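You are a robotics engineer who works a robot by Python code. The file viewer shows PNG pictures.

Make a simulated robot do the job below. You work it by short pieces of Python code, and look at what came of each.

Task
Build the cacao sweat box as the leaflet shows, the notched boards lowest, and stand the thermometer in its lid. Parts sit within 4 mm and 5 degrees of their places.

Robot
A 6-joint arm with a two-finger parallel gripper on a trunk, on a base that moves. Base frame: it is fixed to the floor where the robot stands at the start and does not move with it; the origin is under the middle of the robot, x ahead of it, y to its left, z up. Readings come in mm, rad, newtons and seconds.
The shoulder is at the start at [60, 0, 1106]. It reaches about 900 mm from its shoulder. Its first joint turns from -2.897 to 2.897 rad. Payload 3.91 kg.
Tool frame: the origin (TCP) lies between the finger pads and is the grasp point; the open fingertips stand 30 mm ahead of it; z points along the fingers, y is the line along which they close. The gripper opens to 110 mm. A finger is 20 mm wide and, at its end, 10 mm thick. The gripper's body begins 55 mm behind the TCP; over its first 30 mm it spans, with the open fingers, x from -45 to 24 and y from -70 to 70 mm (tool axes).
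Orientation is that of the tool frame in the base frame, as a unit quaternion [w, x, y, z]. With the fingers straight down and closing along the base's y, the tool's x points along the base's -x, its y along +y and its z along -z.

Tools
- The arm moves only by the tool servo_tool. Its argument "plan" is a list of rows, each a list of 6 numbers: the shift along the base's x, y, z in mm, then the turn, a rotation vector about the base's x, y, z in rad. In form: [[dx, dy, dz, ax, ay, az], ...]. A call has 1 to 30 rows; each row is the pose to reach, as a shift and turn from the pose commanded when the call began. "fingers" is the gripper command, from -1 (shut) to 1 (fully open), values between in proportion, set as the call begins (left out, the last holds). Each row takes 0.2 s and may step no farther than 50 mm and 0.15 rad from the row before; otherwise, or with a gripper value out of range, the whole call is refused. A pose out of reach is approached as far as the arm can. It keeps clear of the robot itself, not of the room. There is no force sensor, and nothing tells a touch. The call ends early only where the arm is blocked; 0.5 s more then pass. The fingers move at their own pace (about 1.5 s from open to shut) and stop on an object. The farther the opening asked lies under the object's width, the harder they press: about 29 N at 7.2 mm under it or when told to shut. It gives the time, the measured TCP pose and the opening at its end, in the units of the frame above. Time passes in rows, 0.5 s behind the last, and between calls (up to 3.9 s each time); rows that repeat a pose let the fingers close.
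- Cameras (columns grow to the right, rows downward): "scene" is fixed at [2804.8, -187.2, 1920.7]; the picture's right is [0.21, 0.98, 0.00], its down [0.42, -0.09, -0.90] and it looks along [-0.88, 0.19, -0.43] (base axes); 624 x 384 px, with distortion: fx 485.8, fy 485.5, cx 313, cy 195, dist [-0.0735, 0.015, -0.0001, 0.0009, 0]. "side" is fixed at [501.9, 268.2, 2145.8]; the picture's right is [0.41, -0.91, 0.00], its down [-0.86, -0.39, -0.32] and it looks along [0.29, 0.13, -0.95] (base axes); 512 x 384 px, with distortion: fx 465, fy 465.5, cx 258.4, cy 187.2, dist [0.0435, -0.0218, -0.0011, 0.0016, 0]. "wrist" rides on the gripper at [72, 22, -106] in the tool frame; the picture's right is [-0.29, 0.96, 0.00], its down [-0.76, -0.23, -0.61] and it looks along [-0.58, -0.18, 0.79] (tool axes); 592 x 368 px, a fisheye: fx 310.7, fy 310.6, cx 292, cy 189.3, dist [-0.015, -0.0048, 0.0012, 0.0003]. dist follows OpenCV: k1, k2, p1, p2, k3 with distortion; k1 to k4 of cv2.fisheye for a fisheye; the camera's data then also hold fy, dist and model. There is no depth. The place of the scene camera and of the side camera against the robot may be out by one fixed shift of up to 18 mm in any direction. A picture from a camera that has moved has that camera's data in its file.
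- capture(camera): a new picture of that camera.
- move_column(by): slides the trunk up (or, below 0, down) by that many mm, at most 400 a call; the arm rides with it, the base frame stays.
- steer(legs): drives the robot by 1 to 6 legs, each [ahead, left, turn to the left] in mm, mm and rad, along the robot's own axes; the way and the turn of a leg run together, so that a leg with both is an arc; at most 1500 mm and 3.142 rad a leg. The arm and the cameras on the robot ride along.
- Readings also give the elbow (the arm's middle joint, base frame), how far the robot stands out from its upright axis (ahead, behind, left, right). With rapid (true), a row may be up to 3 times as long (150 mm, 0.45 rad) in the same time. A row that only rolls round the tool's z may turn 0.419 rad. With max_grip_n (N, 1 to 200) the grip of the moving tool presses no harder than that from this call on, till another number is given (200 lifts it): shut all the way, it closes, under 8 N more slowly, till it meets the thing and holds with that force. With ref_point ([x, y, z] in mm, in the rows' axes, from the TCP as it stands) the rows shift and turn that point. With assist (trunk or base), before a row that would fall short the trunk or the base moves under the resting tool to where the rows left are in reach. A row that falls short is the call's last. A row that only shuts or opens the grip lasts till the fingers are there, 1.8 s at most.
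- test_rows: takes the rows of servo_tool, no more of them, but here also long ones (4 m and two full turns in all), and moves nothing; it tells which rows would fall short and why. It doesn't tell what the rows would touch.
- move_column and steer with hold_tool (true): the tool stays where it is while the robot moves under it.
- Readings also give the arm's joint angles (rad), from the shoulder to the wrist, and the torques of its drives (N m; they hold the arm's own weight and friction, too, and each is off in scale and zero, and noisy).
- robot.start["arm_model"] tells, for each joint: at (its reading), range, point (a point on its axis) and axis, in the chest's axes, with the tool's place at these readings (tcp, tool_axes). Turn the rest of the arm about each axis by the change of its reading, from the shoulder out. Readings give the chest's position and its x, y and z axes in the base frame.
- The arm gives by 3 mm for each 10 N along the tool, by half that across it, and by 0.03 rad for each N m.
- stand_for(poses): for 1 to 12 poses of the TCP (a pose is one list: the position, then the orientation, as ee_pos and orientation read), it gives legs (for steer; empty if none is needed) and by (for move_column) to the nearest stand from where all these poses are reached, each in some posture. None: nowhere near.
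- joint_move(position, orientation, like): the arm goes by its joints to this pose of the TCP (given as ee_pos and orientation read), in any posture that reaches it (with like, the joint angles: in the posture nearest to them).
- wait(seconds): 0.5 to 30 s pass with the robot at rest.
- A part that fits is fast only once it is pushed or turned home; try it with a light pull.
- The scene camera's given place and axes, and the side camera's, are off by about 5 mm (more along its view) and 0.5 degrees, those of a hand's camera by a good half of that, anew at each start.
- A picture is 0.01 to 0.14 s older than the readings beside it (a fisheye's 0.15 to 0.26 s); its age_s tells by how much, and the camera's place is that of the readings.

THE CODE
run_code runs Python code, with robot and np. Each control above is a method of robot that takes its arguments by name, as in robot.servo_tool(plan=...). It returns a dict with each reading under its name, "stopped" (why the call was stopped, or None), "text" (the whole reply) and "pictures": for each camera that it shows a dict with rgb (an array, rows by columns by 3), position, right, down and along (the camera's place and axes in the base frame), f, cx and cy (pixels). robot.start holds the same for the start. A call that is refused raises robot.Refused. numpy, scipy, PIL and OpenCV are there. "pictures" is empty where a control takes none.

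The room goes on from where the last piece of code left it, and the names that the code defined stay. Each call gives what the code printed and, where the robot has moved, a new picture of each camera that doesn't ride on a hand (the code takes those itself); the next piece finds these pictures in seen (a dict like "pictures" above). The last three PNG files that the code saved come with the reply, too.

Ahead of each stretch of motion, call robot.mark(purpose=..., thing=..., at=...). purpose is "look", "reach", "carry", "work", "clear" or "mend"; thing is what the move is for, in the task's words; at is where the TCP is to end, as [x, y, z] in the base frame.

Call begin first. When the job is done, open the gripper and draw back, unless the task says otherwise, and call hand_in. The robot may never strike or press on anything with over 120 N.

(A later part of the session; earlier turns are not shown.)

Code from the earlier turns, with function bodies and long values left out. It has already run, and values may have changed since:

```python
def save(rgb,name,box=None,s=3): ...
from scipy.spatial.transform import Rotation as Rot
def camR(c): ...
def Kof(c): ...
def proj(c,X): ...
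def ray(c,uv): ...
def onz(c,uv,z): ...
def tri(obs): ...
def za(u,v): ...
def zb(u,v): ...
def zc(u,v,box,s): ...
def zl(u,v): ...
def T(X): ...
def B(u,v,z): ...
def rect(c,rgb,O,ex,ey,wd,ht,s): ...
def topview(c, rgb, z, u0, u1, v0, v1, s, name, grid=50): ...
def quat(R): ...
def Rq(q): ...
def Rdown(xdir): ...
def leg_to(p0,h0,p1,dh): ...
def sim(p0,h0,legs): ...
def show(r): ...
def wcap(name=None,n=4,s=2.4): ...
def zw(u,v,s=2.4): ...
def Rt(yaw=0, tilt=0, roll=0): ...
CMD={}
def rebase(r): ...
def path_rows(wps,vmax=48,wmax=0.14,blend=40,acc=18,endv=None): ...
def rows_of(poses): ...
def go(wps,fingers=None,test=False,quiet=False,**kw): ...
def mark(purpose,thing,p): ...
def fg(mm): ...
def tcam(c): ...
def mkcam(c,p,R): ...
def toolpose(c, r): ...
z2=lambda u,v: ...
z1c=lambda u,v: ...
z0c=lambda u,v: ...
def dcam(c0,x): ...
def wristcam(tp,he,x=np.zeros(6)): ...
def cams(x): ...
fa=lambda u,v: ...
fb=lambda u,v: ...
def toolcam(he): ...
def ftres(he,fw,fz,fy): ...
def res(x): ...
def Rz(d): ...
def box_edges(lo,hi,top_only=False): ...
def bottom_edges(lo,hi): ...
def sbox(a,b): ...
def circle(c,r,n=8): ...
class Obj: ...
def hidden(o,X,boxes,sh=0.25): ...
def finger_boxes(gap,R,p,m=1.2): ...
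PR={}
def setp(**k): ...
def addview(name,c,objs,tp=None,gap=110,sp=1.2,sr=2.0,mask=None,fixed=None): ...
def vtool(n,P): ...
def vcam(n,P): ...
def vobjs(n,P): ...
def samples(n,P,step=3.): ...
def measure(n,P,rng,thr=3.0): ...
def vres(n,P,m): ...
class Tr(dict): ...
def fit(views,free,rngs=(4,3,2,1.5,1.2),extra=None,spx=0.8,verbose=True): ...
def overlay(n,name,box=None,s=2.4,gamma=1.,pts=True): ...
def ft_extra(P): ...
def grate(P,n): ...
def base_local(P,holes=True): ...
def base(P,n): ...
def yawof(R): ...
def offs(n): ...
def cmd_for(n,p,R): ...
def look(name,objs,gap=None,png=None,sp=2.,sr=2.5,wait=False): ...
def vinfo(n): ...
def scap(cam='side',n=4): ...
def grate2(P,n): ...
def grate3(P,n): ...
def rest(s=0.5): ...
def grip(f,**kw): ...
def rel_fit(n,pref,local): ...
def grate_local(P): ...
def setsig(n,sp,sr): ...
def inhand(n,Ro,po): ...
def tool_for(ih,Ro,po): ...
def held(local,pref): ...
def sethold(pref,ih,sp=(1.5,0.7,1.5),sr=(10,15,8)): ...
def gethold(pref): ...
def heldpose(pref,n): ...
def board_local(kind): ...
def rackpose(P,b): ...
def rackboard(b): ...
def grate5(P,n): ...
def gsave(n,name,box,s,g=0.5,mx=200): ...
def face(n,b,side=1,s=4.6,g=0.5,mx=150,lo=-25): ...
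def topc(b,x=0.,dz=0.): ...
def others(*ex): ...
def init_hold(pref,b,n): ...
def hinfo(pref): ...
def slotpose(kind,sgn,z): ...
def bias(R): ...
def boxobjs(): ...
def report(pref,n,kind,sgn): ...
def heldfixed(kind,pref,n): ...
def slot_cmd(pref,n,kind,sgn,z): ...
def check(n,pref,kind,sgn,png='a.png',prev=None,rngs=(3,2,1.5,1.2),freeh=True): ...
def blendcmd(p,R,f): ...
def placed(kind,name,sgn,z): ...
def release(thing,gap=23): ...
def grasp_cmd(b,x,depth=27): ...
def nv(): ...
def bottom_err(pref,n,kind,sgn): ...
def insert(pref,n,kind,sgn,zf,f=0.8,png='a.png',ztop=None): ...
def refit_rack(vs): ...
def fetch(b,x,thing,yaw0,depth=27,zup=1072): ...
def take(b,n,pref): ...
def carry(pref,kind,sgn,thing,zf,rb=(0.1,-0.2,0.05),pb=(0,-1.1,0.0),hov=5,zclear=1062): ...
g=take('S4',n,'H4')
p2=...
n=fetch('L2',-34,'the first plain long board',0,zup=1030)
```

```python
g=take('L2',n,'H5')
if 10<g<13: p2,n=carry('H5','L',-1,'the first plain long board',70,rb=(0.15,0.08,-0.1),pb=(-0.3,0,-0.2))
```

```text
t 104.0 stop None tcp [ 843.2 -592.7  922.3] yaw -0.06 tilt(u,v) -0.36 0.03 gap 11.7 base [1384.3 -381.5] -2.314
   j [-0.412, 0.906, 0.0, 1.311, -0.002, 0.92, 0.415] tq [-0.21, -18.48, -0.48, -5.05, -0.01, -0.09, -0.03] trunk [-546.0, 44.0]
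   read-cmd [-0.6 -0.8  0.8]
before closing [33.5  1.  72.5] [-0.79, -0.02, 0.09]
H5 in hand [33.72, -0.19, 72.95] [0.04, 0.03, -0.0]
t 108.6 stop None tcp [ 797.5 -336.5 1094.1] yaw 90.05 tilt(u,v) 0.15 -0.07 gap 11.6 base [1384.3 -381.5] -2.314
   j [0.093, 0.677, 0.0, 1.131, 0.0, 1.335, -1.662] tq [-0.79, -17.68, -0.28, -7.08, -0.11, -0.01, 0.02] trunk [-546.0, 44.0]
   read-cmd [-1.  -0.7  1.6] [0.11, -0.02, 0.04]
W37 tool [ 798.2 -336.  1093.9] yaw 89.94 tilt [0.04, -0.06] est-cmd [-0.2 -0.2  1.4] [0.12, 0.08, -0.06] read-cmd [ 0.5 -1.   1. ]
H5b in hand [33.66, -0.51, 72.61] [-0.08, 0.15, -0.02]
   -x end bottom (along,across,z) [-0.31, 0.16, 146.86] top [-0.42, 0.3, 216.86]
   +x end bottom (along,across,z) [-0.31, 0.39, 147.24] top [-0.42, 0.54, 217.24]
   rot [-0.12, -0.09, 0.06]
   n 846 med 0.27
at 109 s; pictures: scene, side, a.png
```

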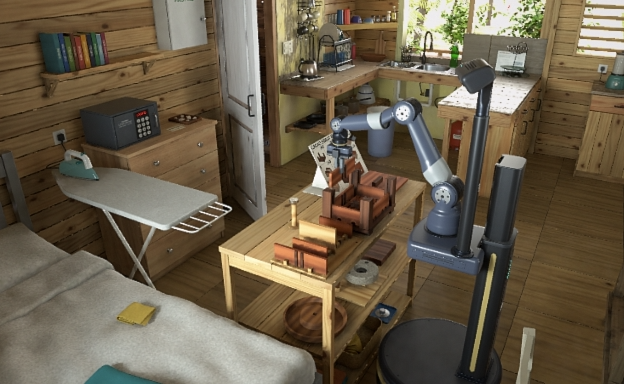

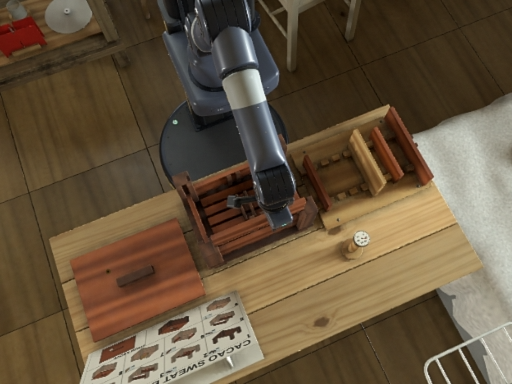

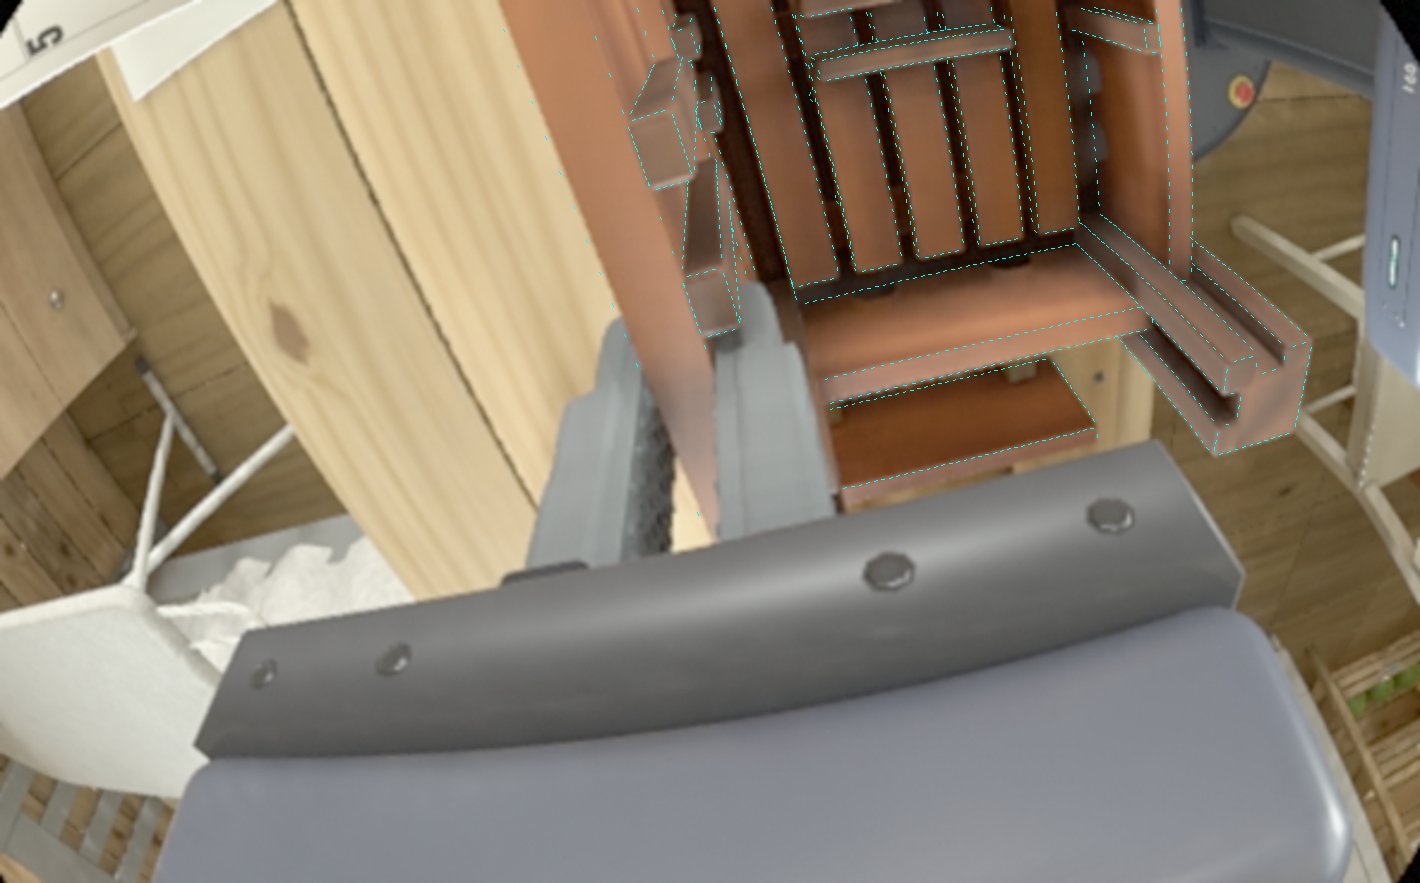

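```python
n=insert(p2,n,'L',-1,70.2,f=0.5)
```

```text
W38 tool [ 798.  -335.8 1077.9] yaw 89.97 tilt [0.12, -0.06] est-cmd [-0.6 -0.2  0.3] [0.17, -0.06, -0.01] read-cmd [-0.2 -1.2  1.1]
H5bi in hand [33.54, -0.53, 72.49] [-0.15, 0.04, -0.05]
   -x end bottom (along,across,z) [-0.2, 0.17, 131.17] top [-0.18, 0.51, 201.17]
   +x end bottom (along,across,z) [-0.2, 0.65, 131.1] top [-0.18, 0.98, 201.1]
   rot [-0.27, 0.02, 0.11]
   n 851 med 0.25
t 112.5 stop None tcp [ 797.2 -335.5 1018.4] yaw 90.05 tilt(u,v) 0.12 -0.32 gap 11.6 base [1384.3 -381.5] -2.314
   j [0.094, 0.763, 0.0, 1.232, 0.005, 1.148, -1.667] tq [-0.18, -15.81, -0.45, -5.59, -0.02, -0.05, -0.04] trunk [-546.0, 44.0]
   read-cmd [-1.8  0.   2.2] [-0.11, -0.22, 0.14]
W39 tool [ 798.5 -335.1 1017.4] yaw 89.95 tilt [0.11, -0.31] est-cmd [-0.5  0.4  1.3] [-0.1, -0.2, 0.04] read-cmd [0.  0.1 2.3]
H5bi in hand [33.53, -0.37, 72.5] [-0.2, 0.03, -0.04]
   -x end bottom (along,across,z) [0.17, -0.45, 71.1] top [0.51, -0.08, 141.09]
   +x end bottom (along,across,z) [0.17, -0.08, 69.92] top [0.51, 0.29, 139.91]
   rot [-0.3, 0.28, 0.09]
   n 880 med 0.3
at 113 s; pictures: scene, side, a.png
```

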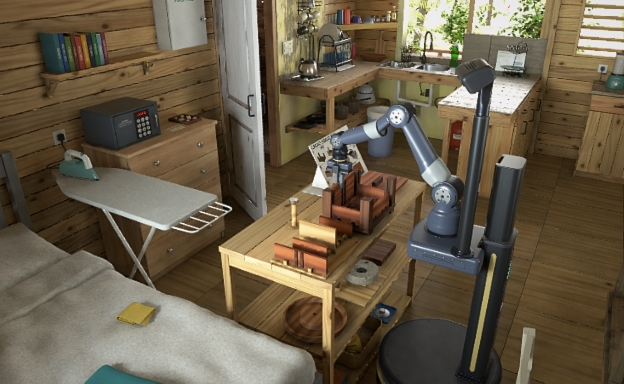

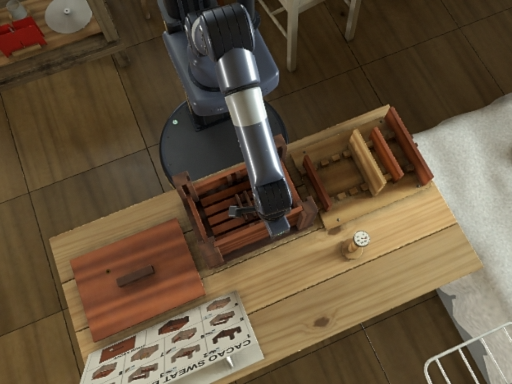

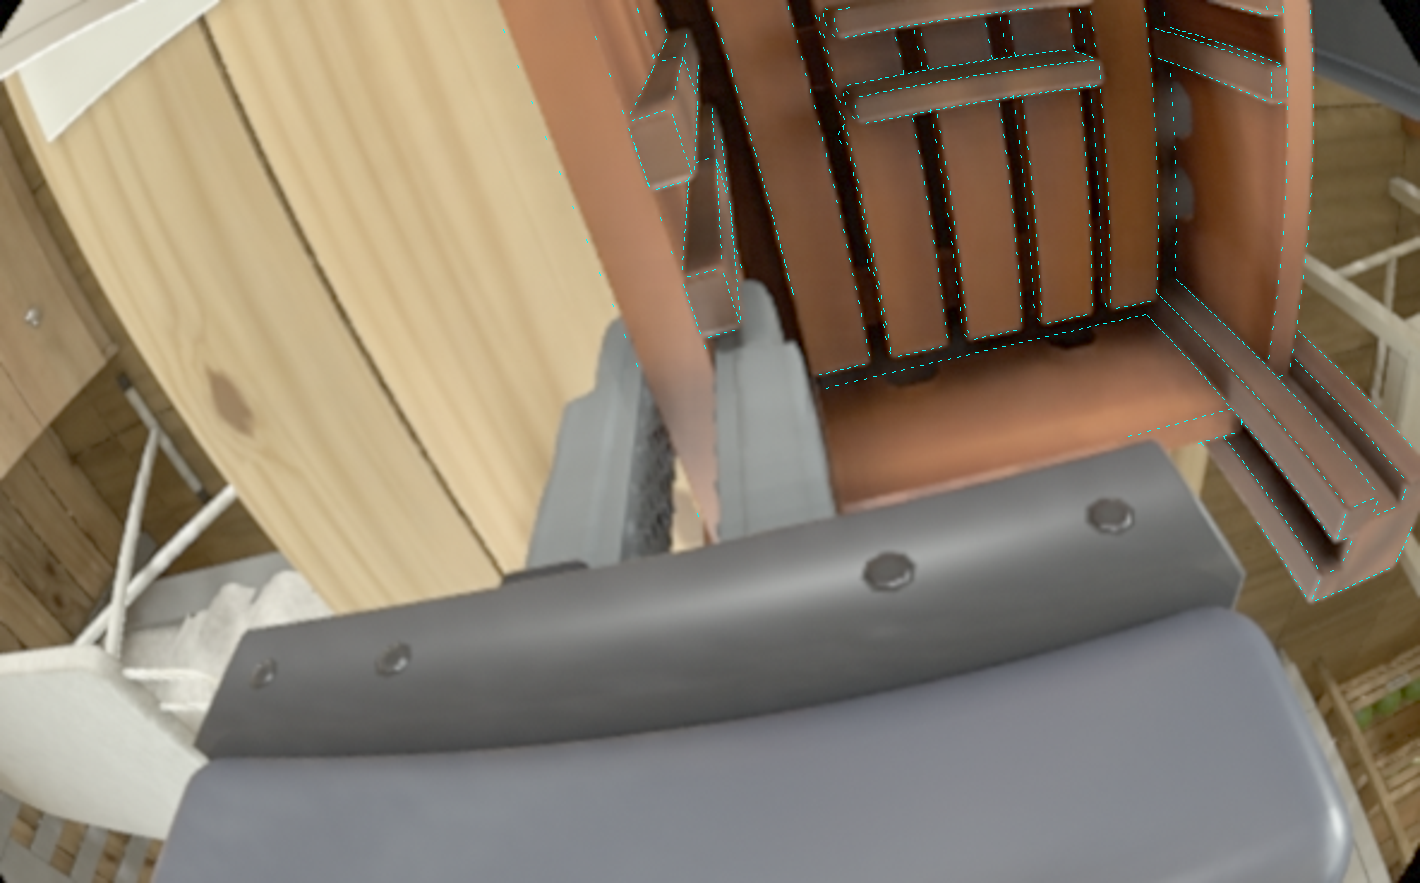

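```python
release('the first plain long board'); placed('L','P5',-1,70)
n=fetch('L4',-34,'the second plain long board',90,zup=1076)
```

```text
t 113.6 stop None tcp [ 797.7 -335.1 1016.1] yaw 90.09 tilt(u,v) -0.08 0.21 gap 22.6 base [1384.3 -381.5] -2.314
   j [0.093, 0.763, 0.0, 1.237, -0.002, 1.14, -1.662] tq [-0.73, -17.71, -0.35, -6.2, -0.08, -0.02, 0.05] trunk [-546.0, 44.0]
   read-cmd [-1.4  0.4 -0.1]
t 118.1 stop None tcp [ 843.2 -814.4  921.4] yaw -0.21 tilt(u,v) -0.05 -0.10 gap 22.6 base [1384.3 -381.5] -2.314
   j [-0.733, 1.215, 0.0, 0.67, 0.0, 1.255, 0.735] tq [0.78, -21.84, -0.28, -6.87, 0.05, 0.05, -0.07] trunk [-546.0, 44.0]
   read-cmd [-0.1 -0.4 -0.1] [-0.01, -0.25, 0.03]
W40 tool [ 843.6 -815.5  922.7] yaw -0.19 tilt [-0.03, -0.02] est-cmd [ 0.3 -1.5  1.2] [0.08, -0.27, 0.05] read-cmd [-0.3 -0.2  0.2]
L4 [877.0, -815.64, 0.57, -0.07] top in tool [33.4, 0.75, 3.39] med 0.23
at 119 s; pictures: scene, side, a.png
```

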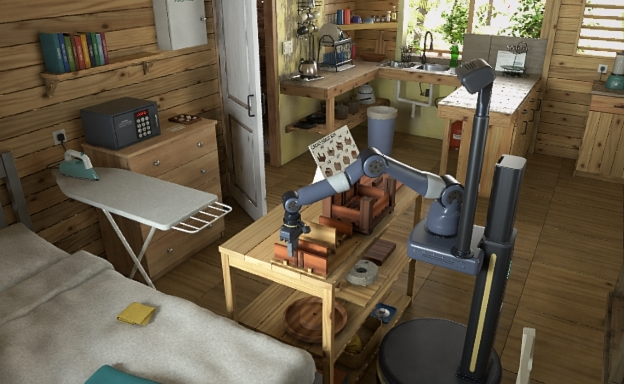

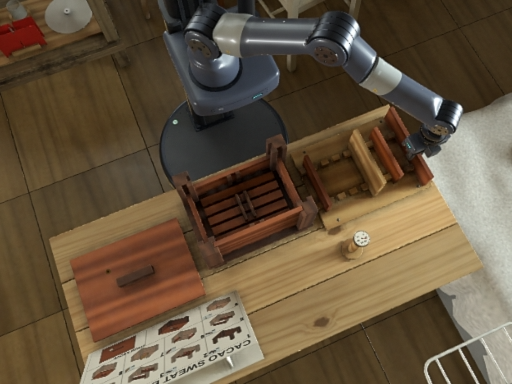

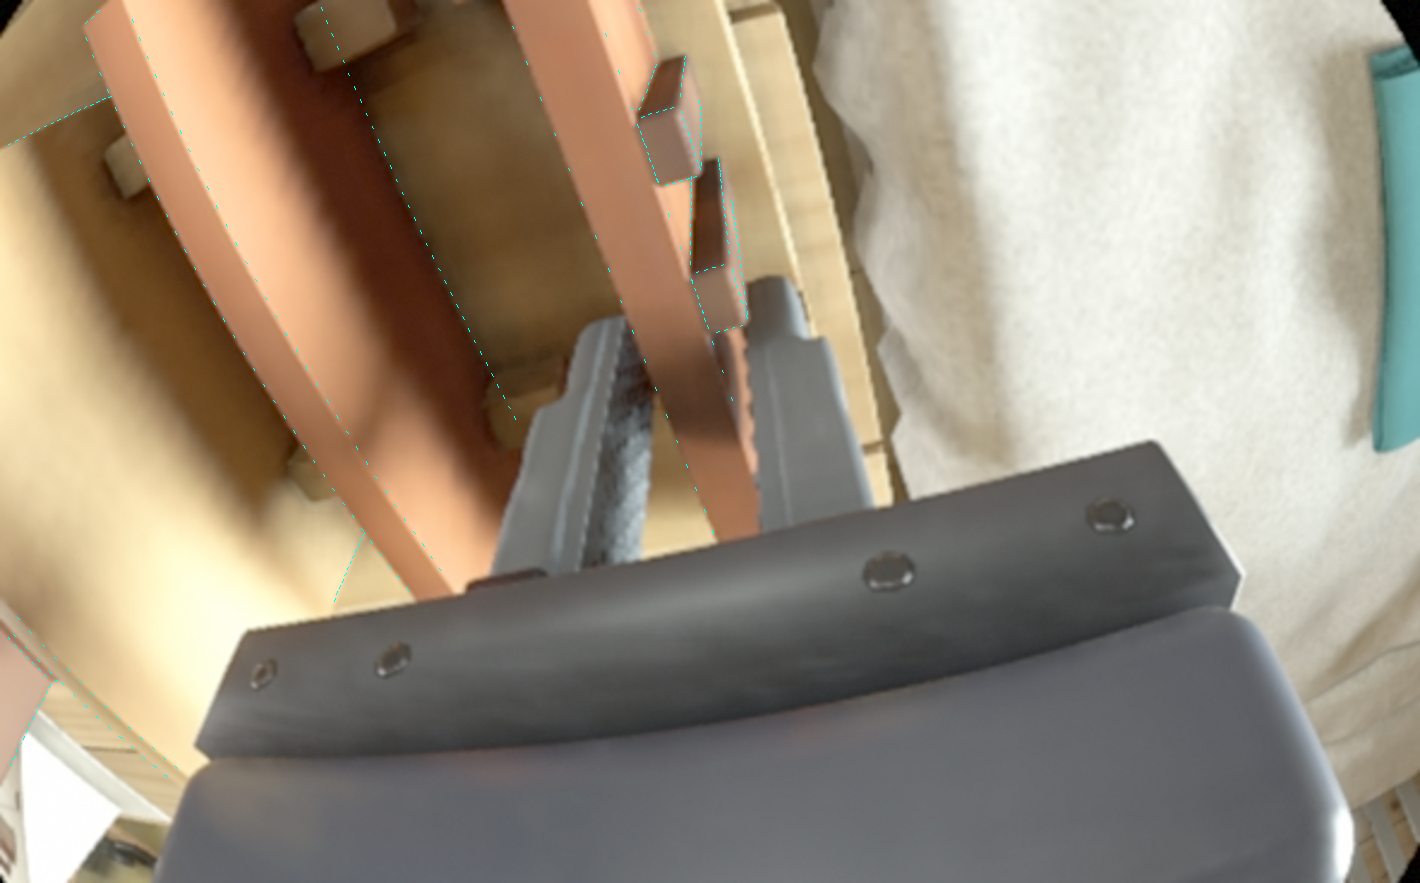

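```python
g=take('L4',n,'H6')
if 10<g<13: p2,n=carry('H6','L',1,'the second plain long board',70,rb=(0.05,-0.2,0.0),pb=(0,-0.4,-0.5))
```

```text
t 119.1 stop None tcp [ 842.2 -815.   921.7] yaw -0.21 tilt(u,v) -0.05 -0.10 gap 11.8 base [1384.3 -381.5] -2.314
   j [-0.733, 1.216, 0.0, 0.665, 0.002, 1.258, 0.735] tq [-0.09, -22.8, -0.52, -6.1, 0.07, -0.03, -0.06] trunk [-546.0, 44.0]
   read-cmd [-1.1 -1.   0.2]
before closing [33.4  0.  73.4] [0.58, 0.03, -0.13]
H6 in hand [33.55, 0.05, 73.37] [0.06, 0.09, -0.02]
t 124.2 stop None tcp [ 987.4 -269.4 1092.7] yaw -89.90 tilt(u,v) -0.32 -0.12 gap 11.7 base [1384.3 -381.5] -2.314
   j [0.333, 0.241, 0.0, 1.759, 0.003, 1.138, 1.234] tq [-0.24, -9.1, -0.47, -6.89, 0.08, 0.1, -0.03] trunk [-546.0, 44.0]
   read-cmd [-0.7 -0.8 -0.5] [-0.16, 0.06, 0.21]
W42 tool [ 987.9 -269.1 1093. ] yaw -89.84 tilt [-0.34, -0.01] est-cmd [-0.2 -0.5 -0.2] [-0.05, 0.08, 0.27] read-cmd [ 0.3 -0.7  0.6]
H6b in hand [34.0, -0.28, 73.14] [0.03, 0.21, 0.0]
   -x end bottom (along,across,z) [0.7, -0.55, 145.19] top [0.43, -0.17, 215.19]
   +x end bottom (along,across,z) [0.7, 0.48, 146.13] top [0.43, 0.86, 216.12]
   rot [-0.31, -0.22, 0.25]
   n 800 med 0.19
at 125 s; pictures: scene, side, a.png
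```

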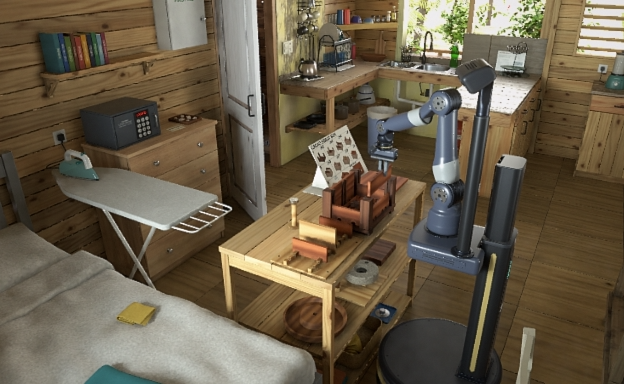

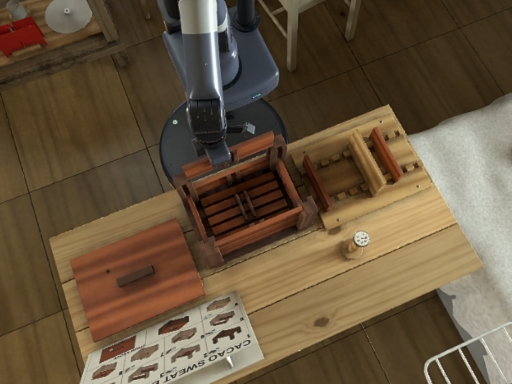

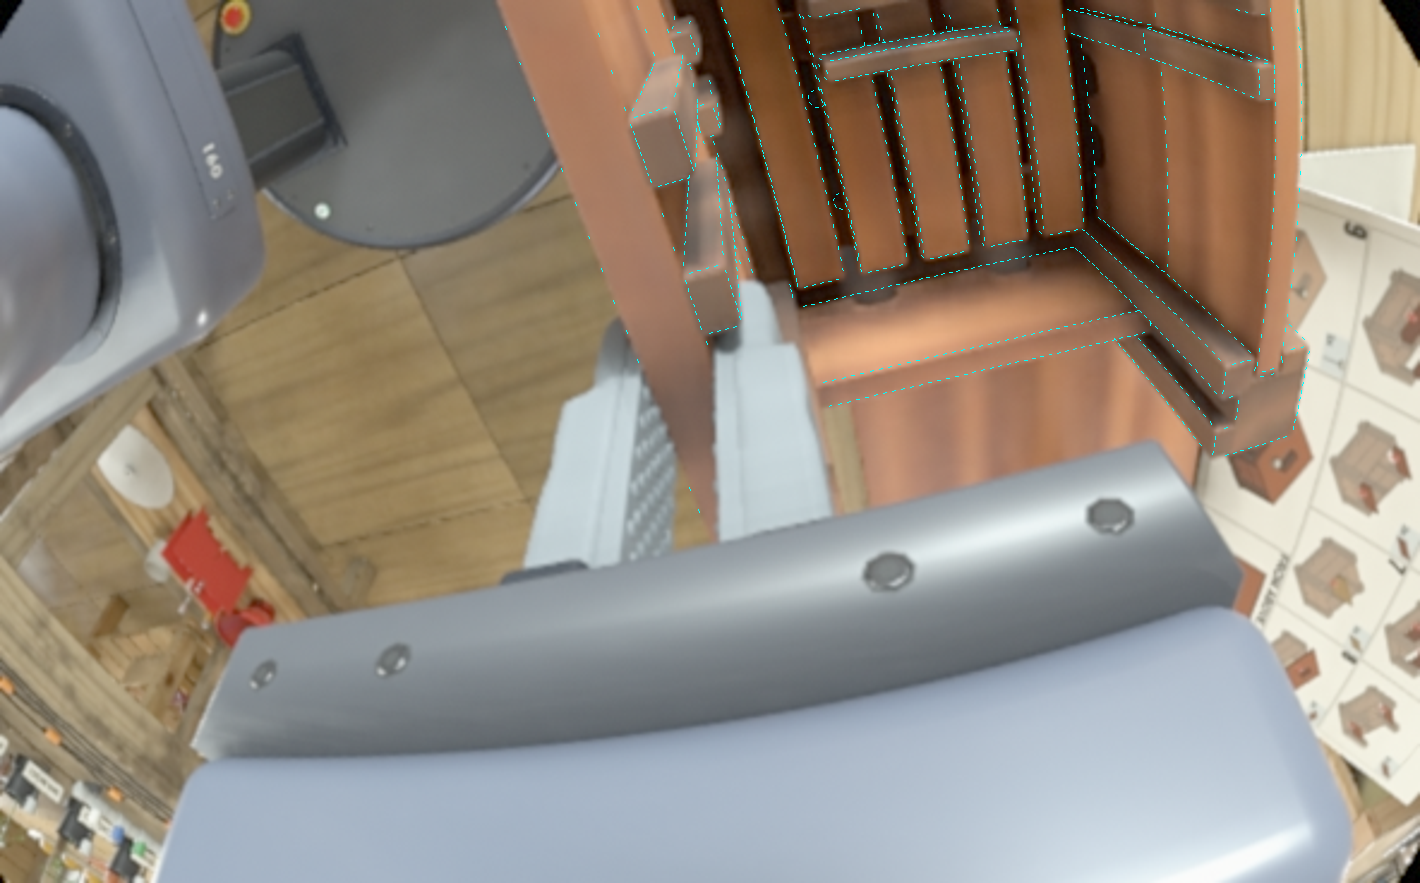

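```python
n=insert(p2,n,'L',1,70.4,f=0.6)
```

```text
W43 tool [ 988.  -268.8 1079.5] yaw -90.34 tilt [0.11, 0.31] est-cmd [-0.  -0.4 -0.3] [0.14, -0.19, -0.08] read-cmd [ 0.9 -0.8  0. ]
H6bi in hand [34.17, -0.3, 73.07] [0.05, 0.28, 0.04]
   -x end bottom (along,across,z) [0.09, 0.9, 132.06] top [0.13, 0.7, 202.06]
   +x end bottom (along,across,z) [0.09, -0.31, 131.93] top [0.13, -0.51, 201.93]
   rot [0.16, 0.03, -0.29]
   n 824 med 0.2
t 128.3 stop None tcp [ 987.6 -269.8 1018.8] yaw -89.91 tilt(u,v) -0.21 -0.08 gap 11.7 base [1384.3 -381.5] -2.314
   j [0.333, 0.375, 0.0, 1.864, 0.002, 0.899, 1.236] tq [0.03, -11.29, -0.56, -5.12, 0.13, -0.09, -0.05] trunk [-546.0, 44.0]
   read-cmd [-0.2 -1.5  1.1] [-0.24, 0.04, 0.18]
W44 tool [ 987.8 -269.  1017.4] yaw -89.90 tilt [-0.17, 0.12] est-cmd [-0.  -0.8 -0.3] [-0.03, -0.01, 0.18] read-cmd [ 0.6 -1.6  0.9]
H6bi in hand [34.13, -0.25, 72.98] [0.02, 0.27, -0.03]
   -x end bottom (along,across,z) [0.59, -0.48, 69.79] top [0.4, -0.3, 139.79]
   +x end bottom (along,across,z) [0.59, 0.45, 70.44] top [0.4, 0.63, 140.44]
   rot [-0.15, -0.15, 0.22]
   n 838 med 0.21
at 129 s; pictures: scene, side, a.png
```

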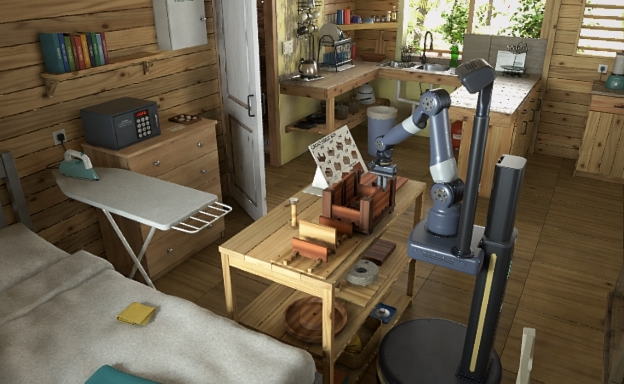

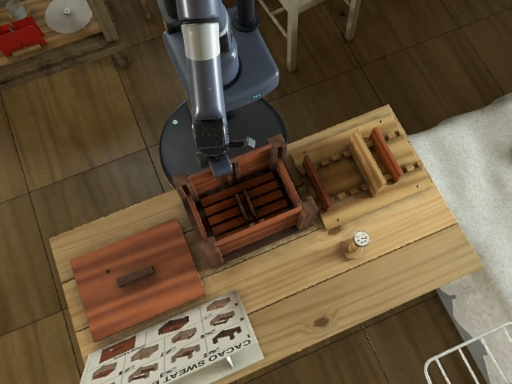

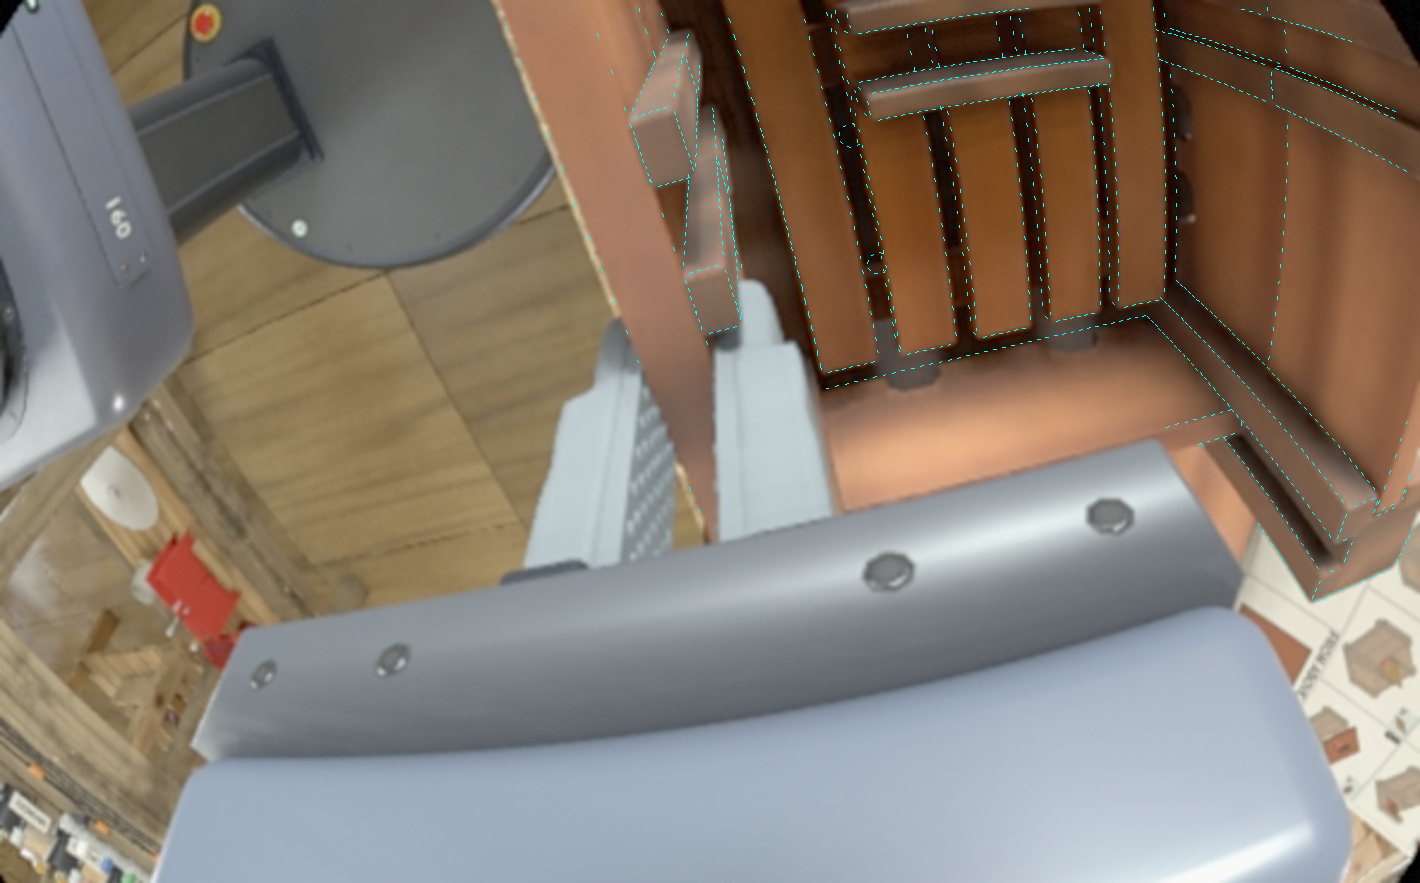

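```python
release('the second plain long board'); placed('L','P6',1,70)
n=fetch('S1',33,'the first plain short board',-90,zup=1076)
```

```text
t 129.3 stop None tcp [ 987.2 -269.9 1018.6] yaw -89.91 tilt(u,v) -0.15 0.07 gap 22.4 base [1384.3 -381.5] -2.314
   j [0.332, 0.377, 0.0, 1.862, 0.0, 0.899, 1.237] tq [-0.09, -10.33, -0.23, -5.14, 0.08, 0.0, -0.06] trunk [-546.0, 44.0]
   read-cmd [-0.6 -1.7  0.9]
t 134.3 stop None tcp [ 909.8 -519.7  922.7] yaw -0.47 tilt(u,v) -0.21 0.09 gap 22.4 base [1384.3 -381.5] -2.314
   j [-0.318, 0.742, 0.0, 1.653, -0.003, 0.744, 0.326] tq [0.21, -15.8, -0.44, -4.07, 0.03, -0.04, -0.06] trunk [-546.0, 44.0]
   read-cmd [-1.2 -1.5  1.2] [0.19, -0.09, -0.18]
W45 tool [ 911.2 -519.6  921.7] yaw -0.33 tilt [-0.31, 0.06] est-cmd [ 0.3 -1.4  0.2] [0.16, 0.01, -0.04] read-cmd [-0.2 -0.7  0.1]
S1 [878.16, -520.48, -0.26, -0.09] top in tool [-33.01, 0.7, 2.57] med 0.22
at 135 s; pictures: scene, side, a.png
```

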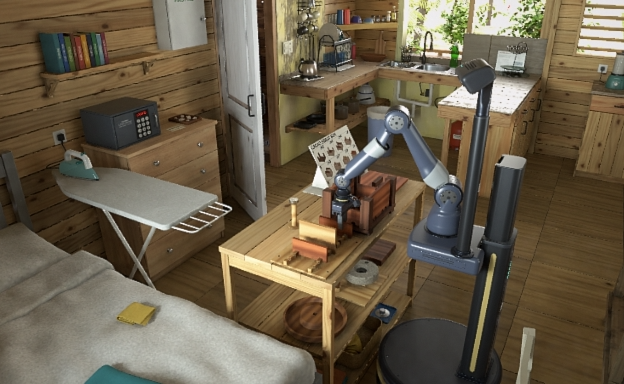

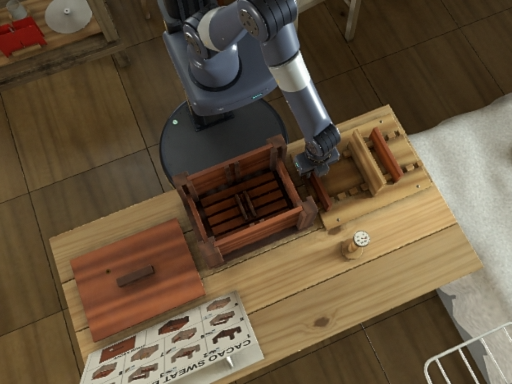

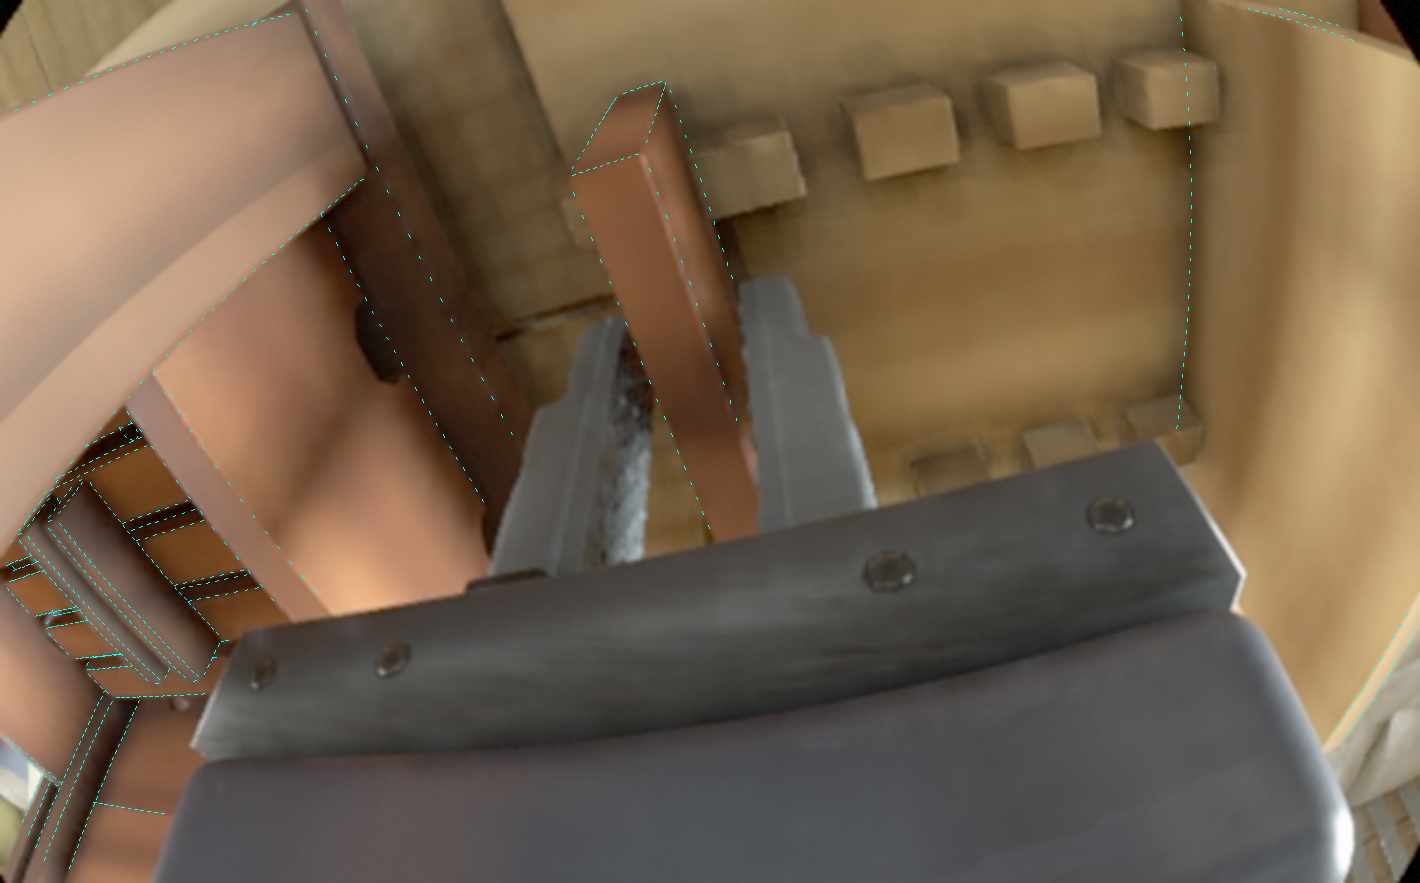

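```python
g=take('S1',n,'H7')
if 10<g<13: p2,n=carry('H7','S',-1,'the first plain short board',70,rb=(0.05,-0.15,0.0),pb=(0.5,-0.8,0.5))
```

```text
t 135.6 stop None tcp [ 909.8 -520.   923. ] yaw -0.21 tilt(u,v) -0.21 0.09 gap 11.5 base [1384.3 -381.5] -2.314
   j [-0.319, 0.74, 0.0, 1.653, -0.003, 0.745, 0.328] tq [-0.15, -15.48, -0.24, -4.51, 0.07, -0.02, -0.06] trunk [-546.0, 44.0]
   read-cmd [-1.1 -1.8  1.5]
before closing [-32.6   1.1  72.6] [-0.32, 0.31, -0.24]
H7 in hand [-32.9, -0.01, 72.72] [0.0, 0.26, -0.03]
t 138.2 stop None tcp [ 925.3 -437.1 1092.3] yaw -0.47 tilt(u,v) -0.16 0.20 gap 11.5 base [1384.3 -381.5] -2.314
   j [-0.133, 0.358, 0.0, 1.614, -0.002, 1.166, 0.141] tq [-0.42, -12.01, -0.53, -6.68, -0.08, 0.1, 0.06] trunk [-546.0, 44.0]
   read-cmd [-0.2 -0.6  0.9] [0.25, -0.25, -0.34]
W47 tool [ 926.1 -437.6 1092.3] yaw -0.34 tilt [-0.19, 0.12] est-cmd [ 0.6 -1.   0.9] [0.17, -0.22, -0.21] read-cmd [ 0.7 -0.8  0.9]
H7b in hand [-32.87, 0.01, 72.77] [-0.04, 0.2, -0.06]
   -x end bottom (along,across,z) [0.23, 0.32, 145.37] top [0.22, 0.22, 215.37]
   +x end bottom (along,across,z) [0.23, -0.2, 145.4] top [0.22, -0.3, 215.4]
   rot [0.08, -0.01, -0.18]
   n 1197 med 0.23
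at 139 s; pictures: scene, side, a.png
```

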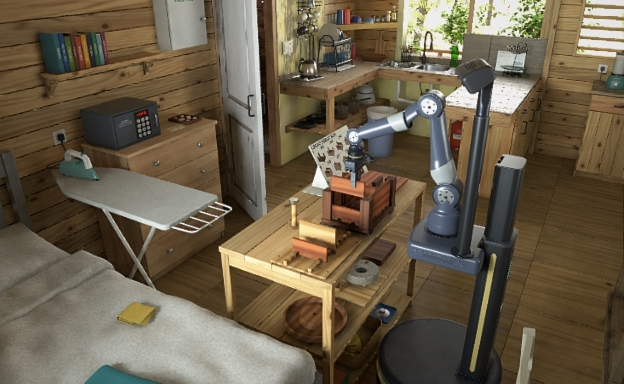

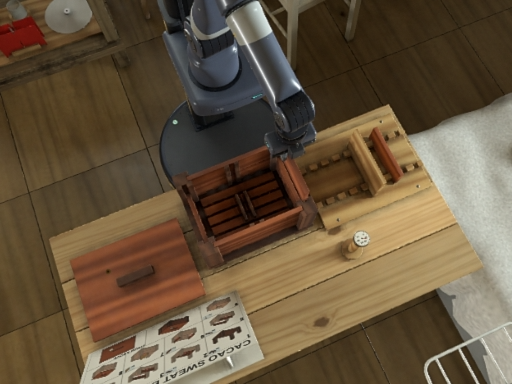

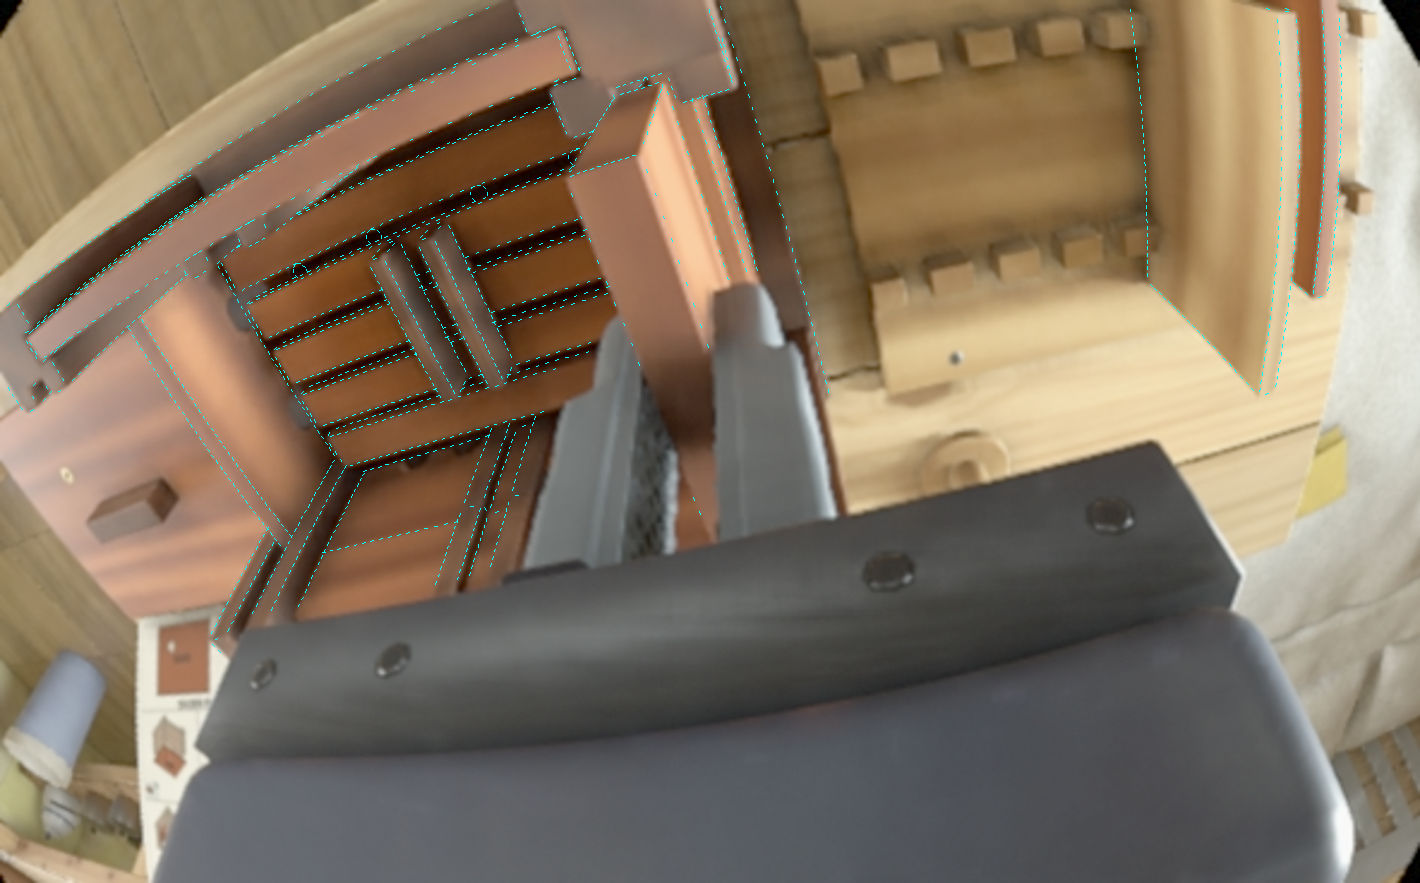

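```python
n=insert(p2,n,'S',-1,70.3,f=0.4,png='b.png')
if n and np.abs(bottom_err(p2+'i',n,'S',-1)[:,2]-70).max()<2:
    release('the first plain short board'); placed('S','P7',-1,70)
    n=fetch('S3',33,'the second plain short board',0,zup=1072)
```

```text
W48 tool [ 925.3 -437.4 1078.8] yaw 0.12 tilt [-0.16, 0.09] est-cmd [-0.1 -0.9  0.7] [0.17, -0.25, 0.17] read-cmd [-0.  -1.1  0.6]
H7bi in hand [-32.9, 0.02, 72.92] [-0.02, 0.2, -0.09]
   -x end bottom (along,across,z) [-0.53, -0.49, 131.74] top [-0.58, -0.57, 201.74]
   +x end bottom (along,across,z) [-0.54, 0.36, 131.84] top [-0.58, 0.28, 201.84]
   rot [0.07, -0.04, 0.3]
   n 1194 med 0.21
t 142.0 stop None tcp [ 925.8 -438.  1017.7] yaw -0.21 tilt(u,v) -0.36 0.03 gap 11.5 base [1384.3 -381.5] -2.314
   j [-0.134, 0.476, 0.0, 1.714, 0.0, 0.948, 0.14] tq [-0.44, -11.17, -0.28, -4.6, 0.13, 0.09, -0.07] trunk [-546.0, 44.0]
   read-cmd [ 0.  -1.5  1.6] [0.16, -0.08, 0.02]
W49 tool [ 926.3 -437.9 1018. ] yaw -0.29 tilt [-0.28, -0.12] est-cmd [ 0.6 -1.3  1.9] [-0.0, -0.16, -0.06] read-cmd [ 0.3 -1.2  1.9]
H7bi in hand [-32.85, 0.04, 72.8] [-0.04, 0.18, -0.06]
   -x end bottom (along,across,z) [0.38, -0.41, 71.24] top [0.5, -0.21, 141.24]
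   +x end bottom (along,across,z) [0.38, -0.81, 70.96] top [0.5, -0.61, 140.96]
   rot [-0.16, 0.1, -0.14]
   n 949 med 0.22
t 143.2 stop None tcp [ 926.6 -438.3 1016.1] yaw -0.42 tilt(u,v) -0.15 -0.06 gap 23.4 base [1384.3 -381.5] -2.314
   j [-0.133, 0.482, 0.0, 1.712, 0.0, 0.944, 0.14] tq [-0.66, -12.66, -0.34, -5.15, 0.05, -0.04, 0.03] trunk [-546.0, 44.0]
   read-cmd [ 0.9 -1.8  0. ]
t 146.6 stop None tcp [ 911.1 -741.6  921.8] yaw 0.05 tilt(u,v) 0.00 0.00 gap 23.4 base [1384.3 -381.5] -2.314
   j [-0.716, 0.956, 0.0, 1.206, 0.0, 0.979, 0.716] tq [-0.39, -18.71, -0.3, -5.92, -0.03, -0.02, -0.03] trunk [-546.0, 44.0]
   read-cmd [ 0.7 -1.2  0.3] [0.1, -0.3, 0.32]
W50 tool [ 911.8 -741.6  922.1] yaw 0.20 tilt [0.03, -0.2] est-cmd [ 1.4 -1.1  0.6] [-0.1, -0.33, 0.47] read-cmd [ 0.6 -1.5 -0.2]
S3 [877.78, -741.36, -0.03, 0.02] top in tool [-33.98, -0.38, 2.79] med 0.2
at 147 s; pictures: scene, side, b.png, a.png
```

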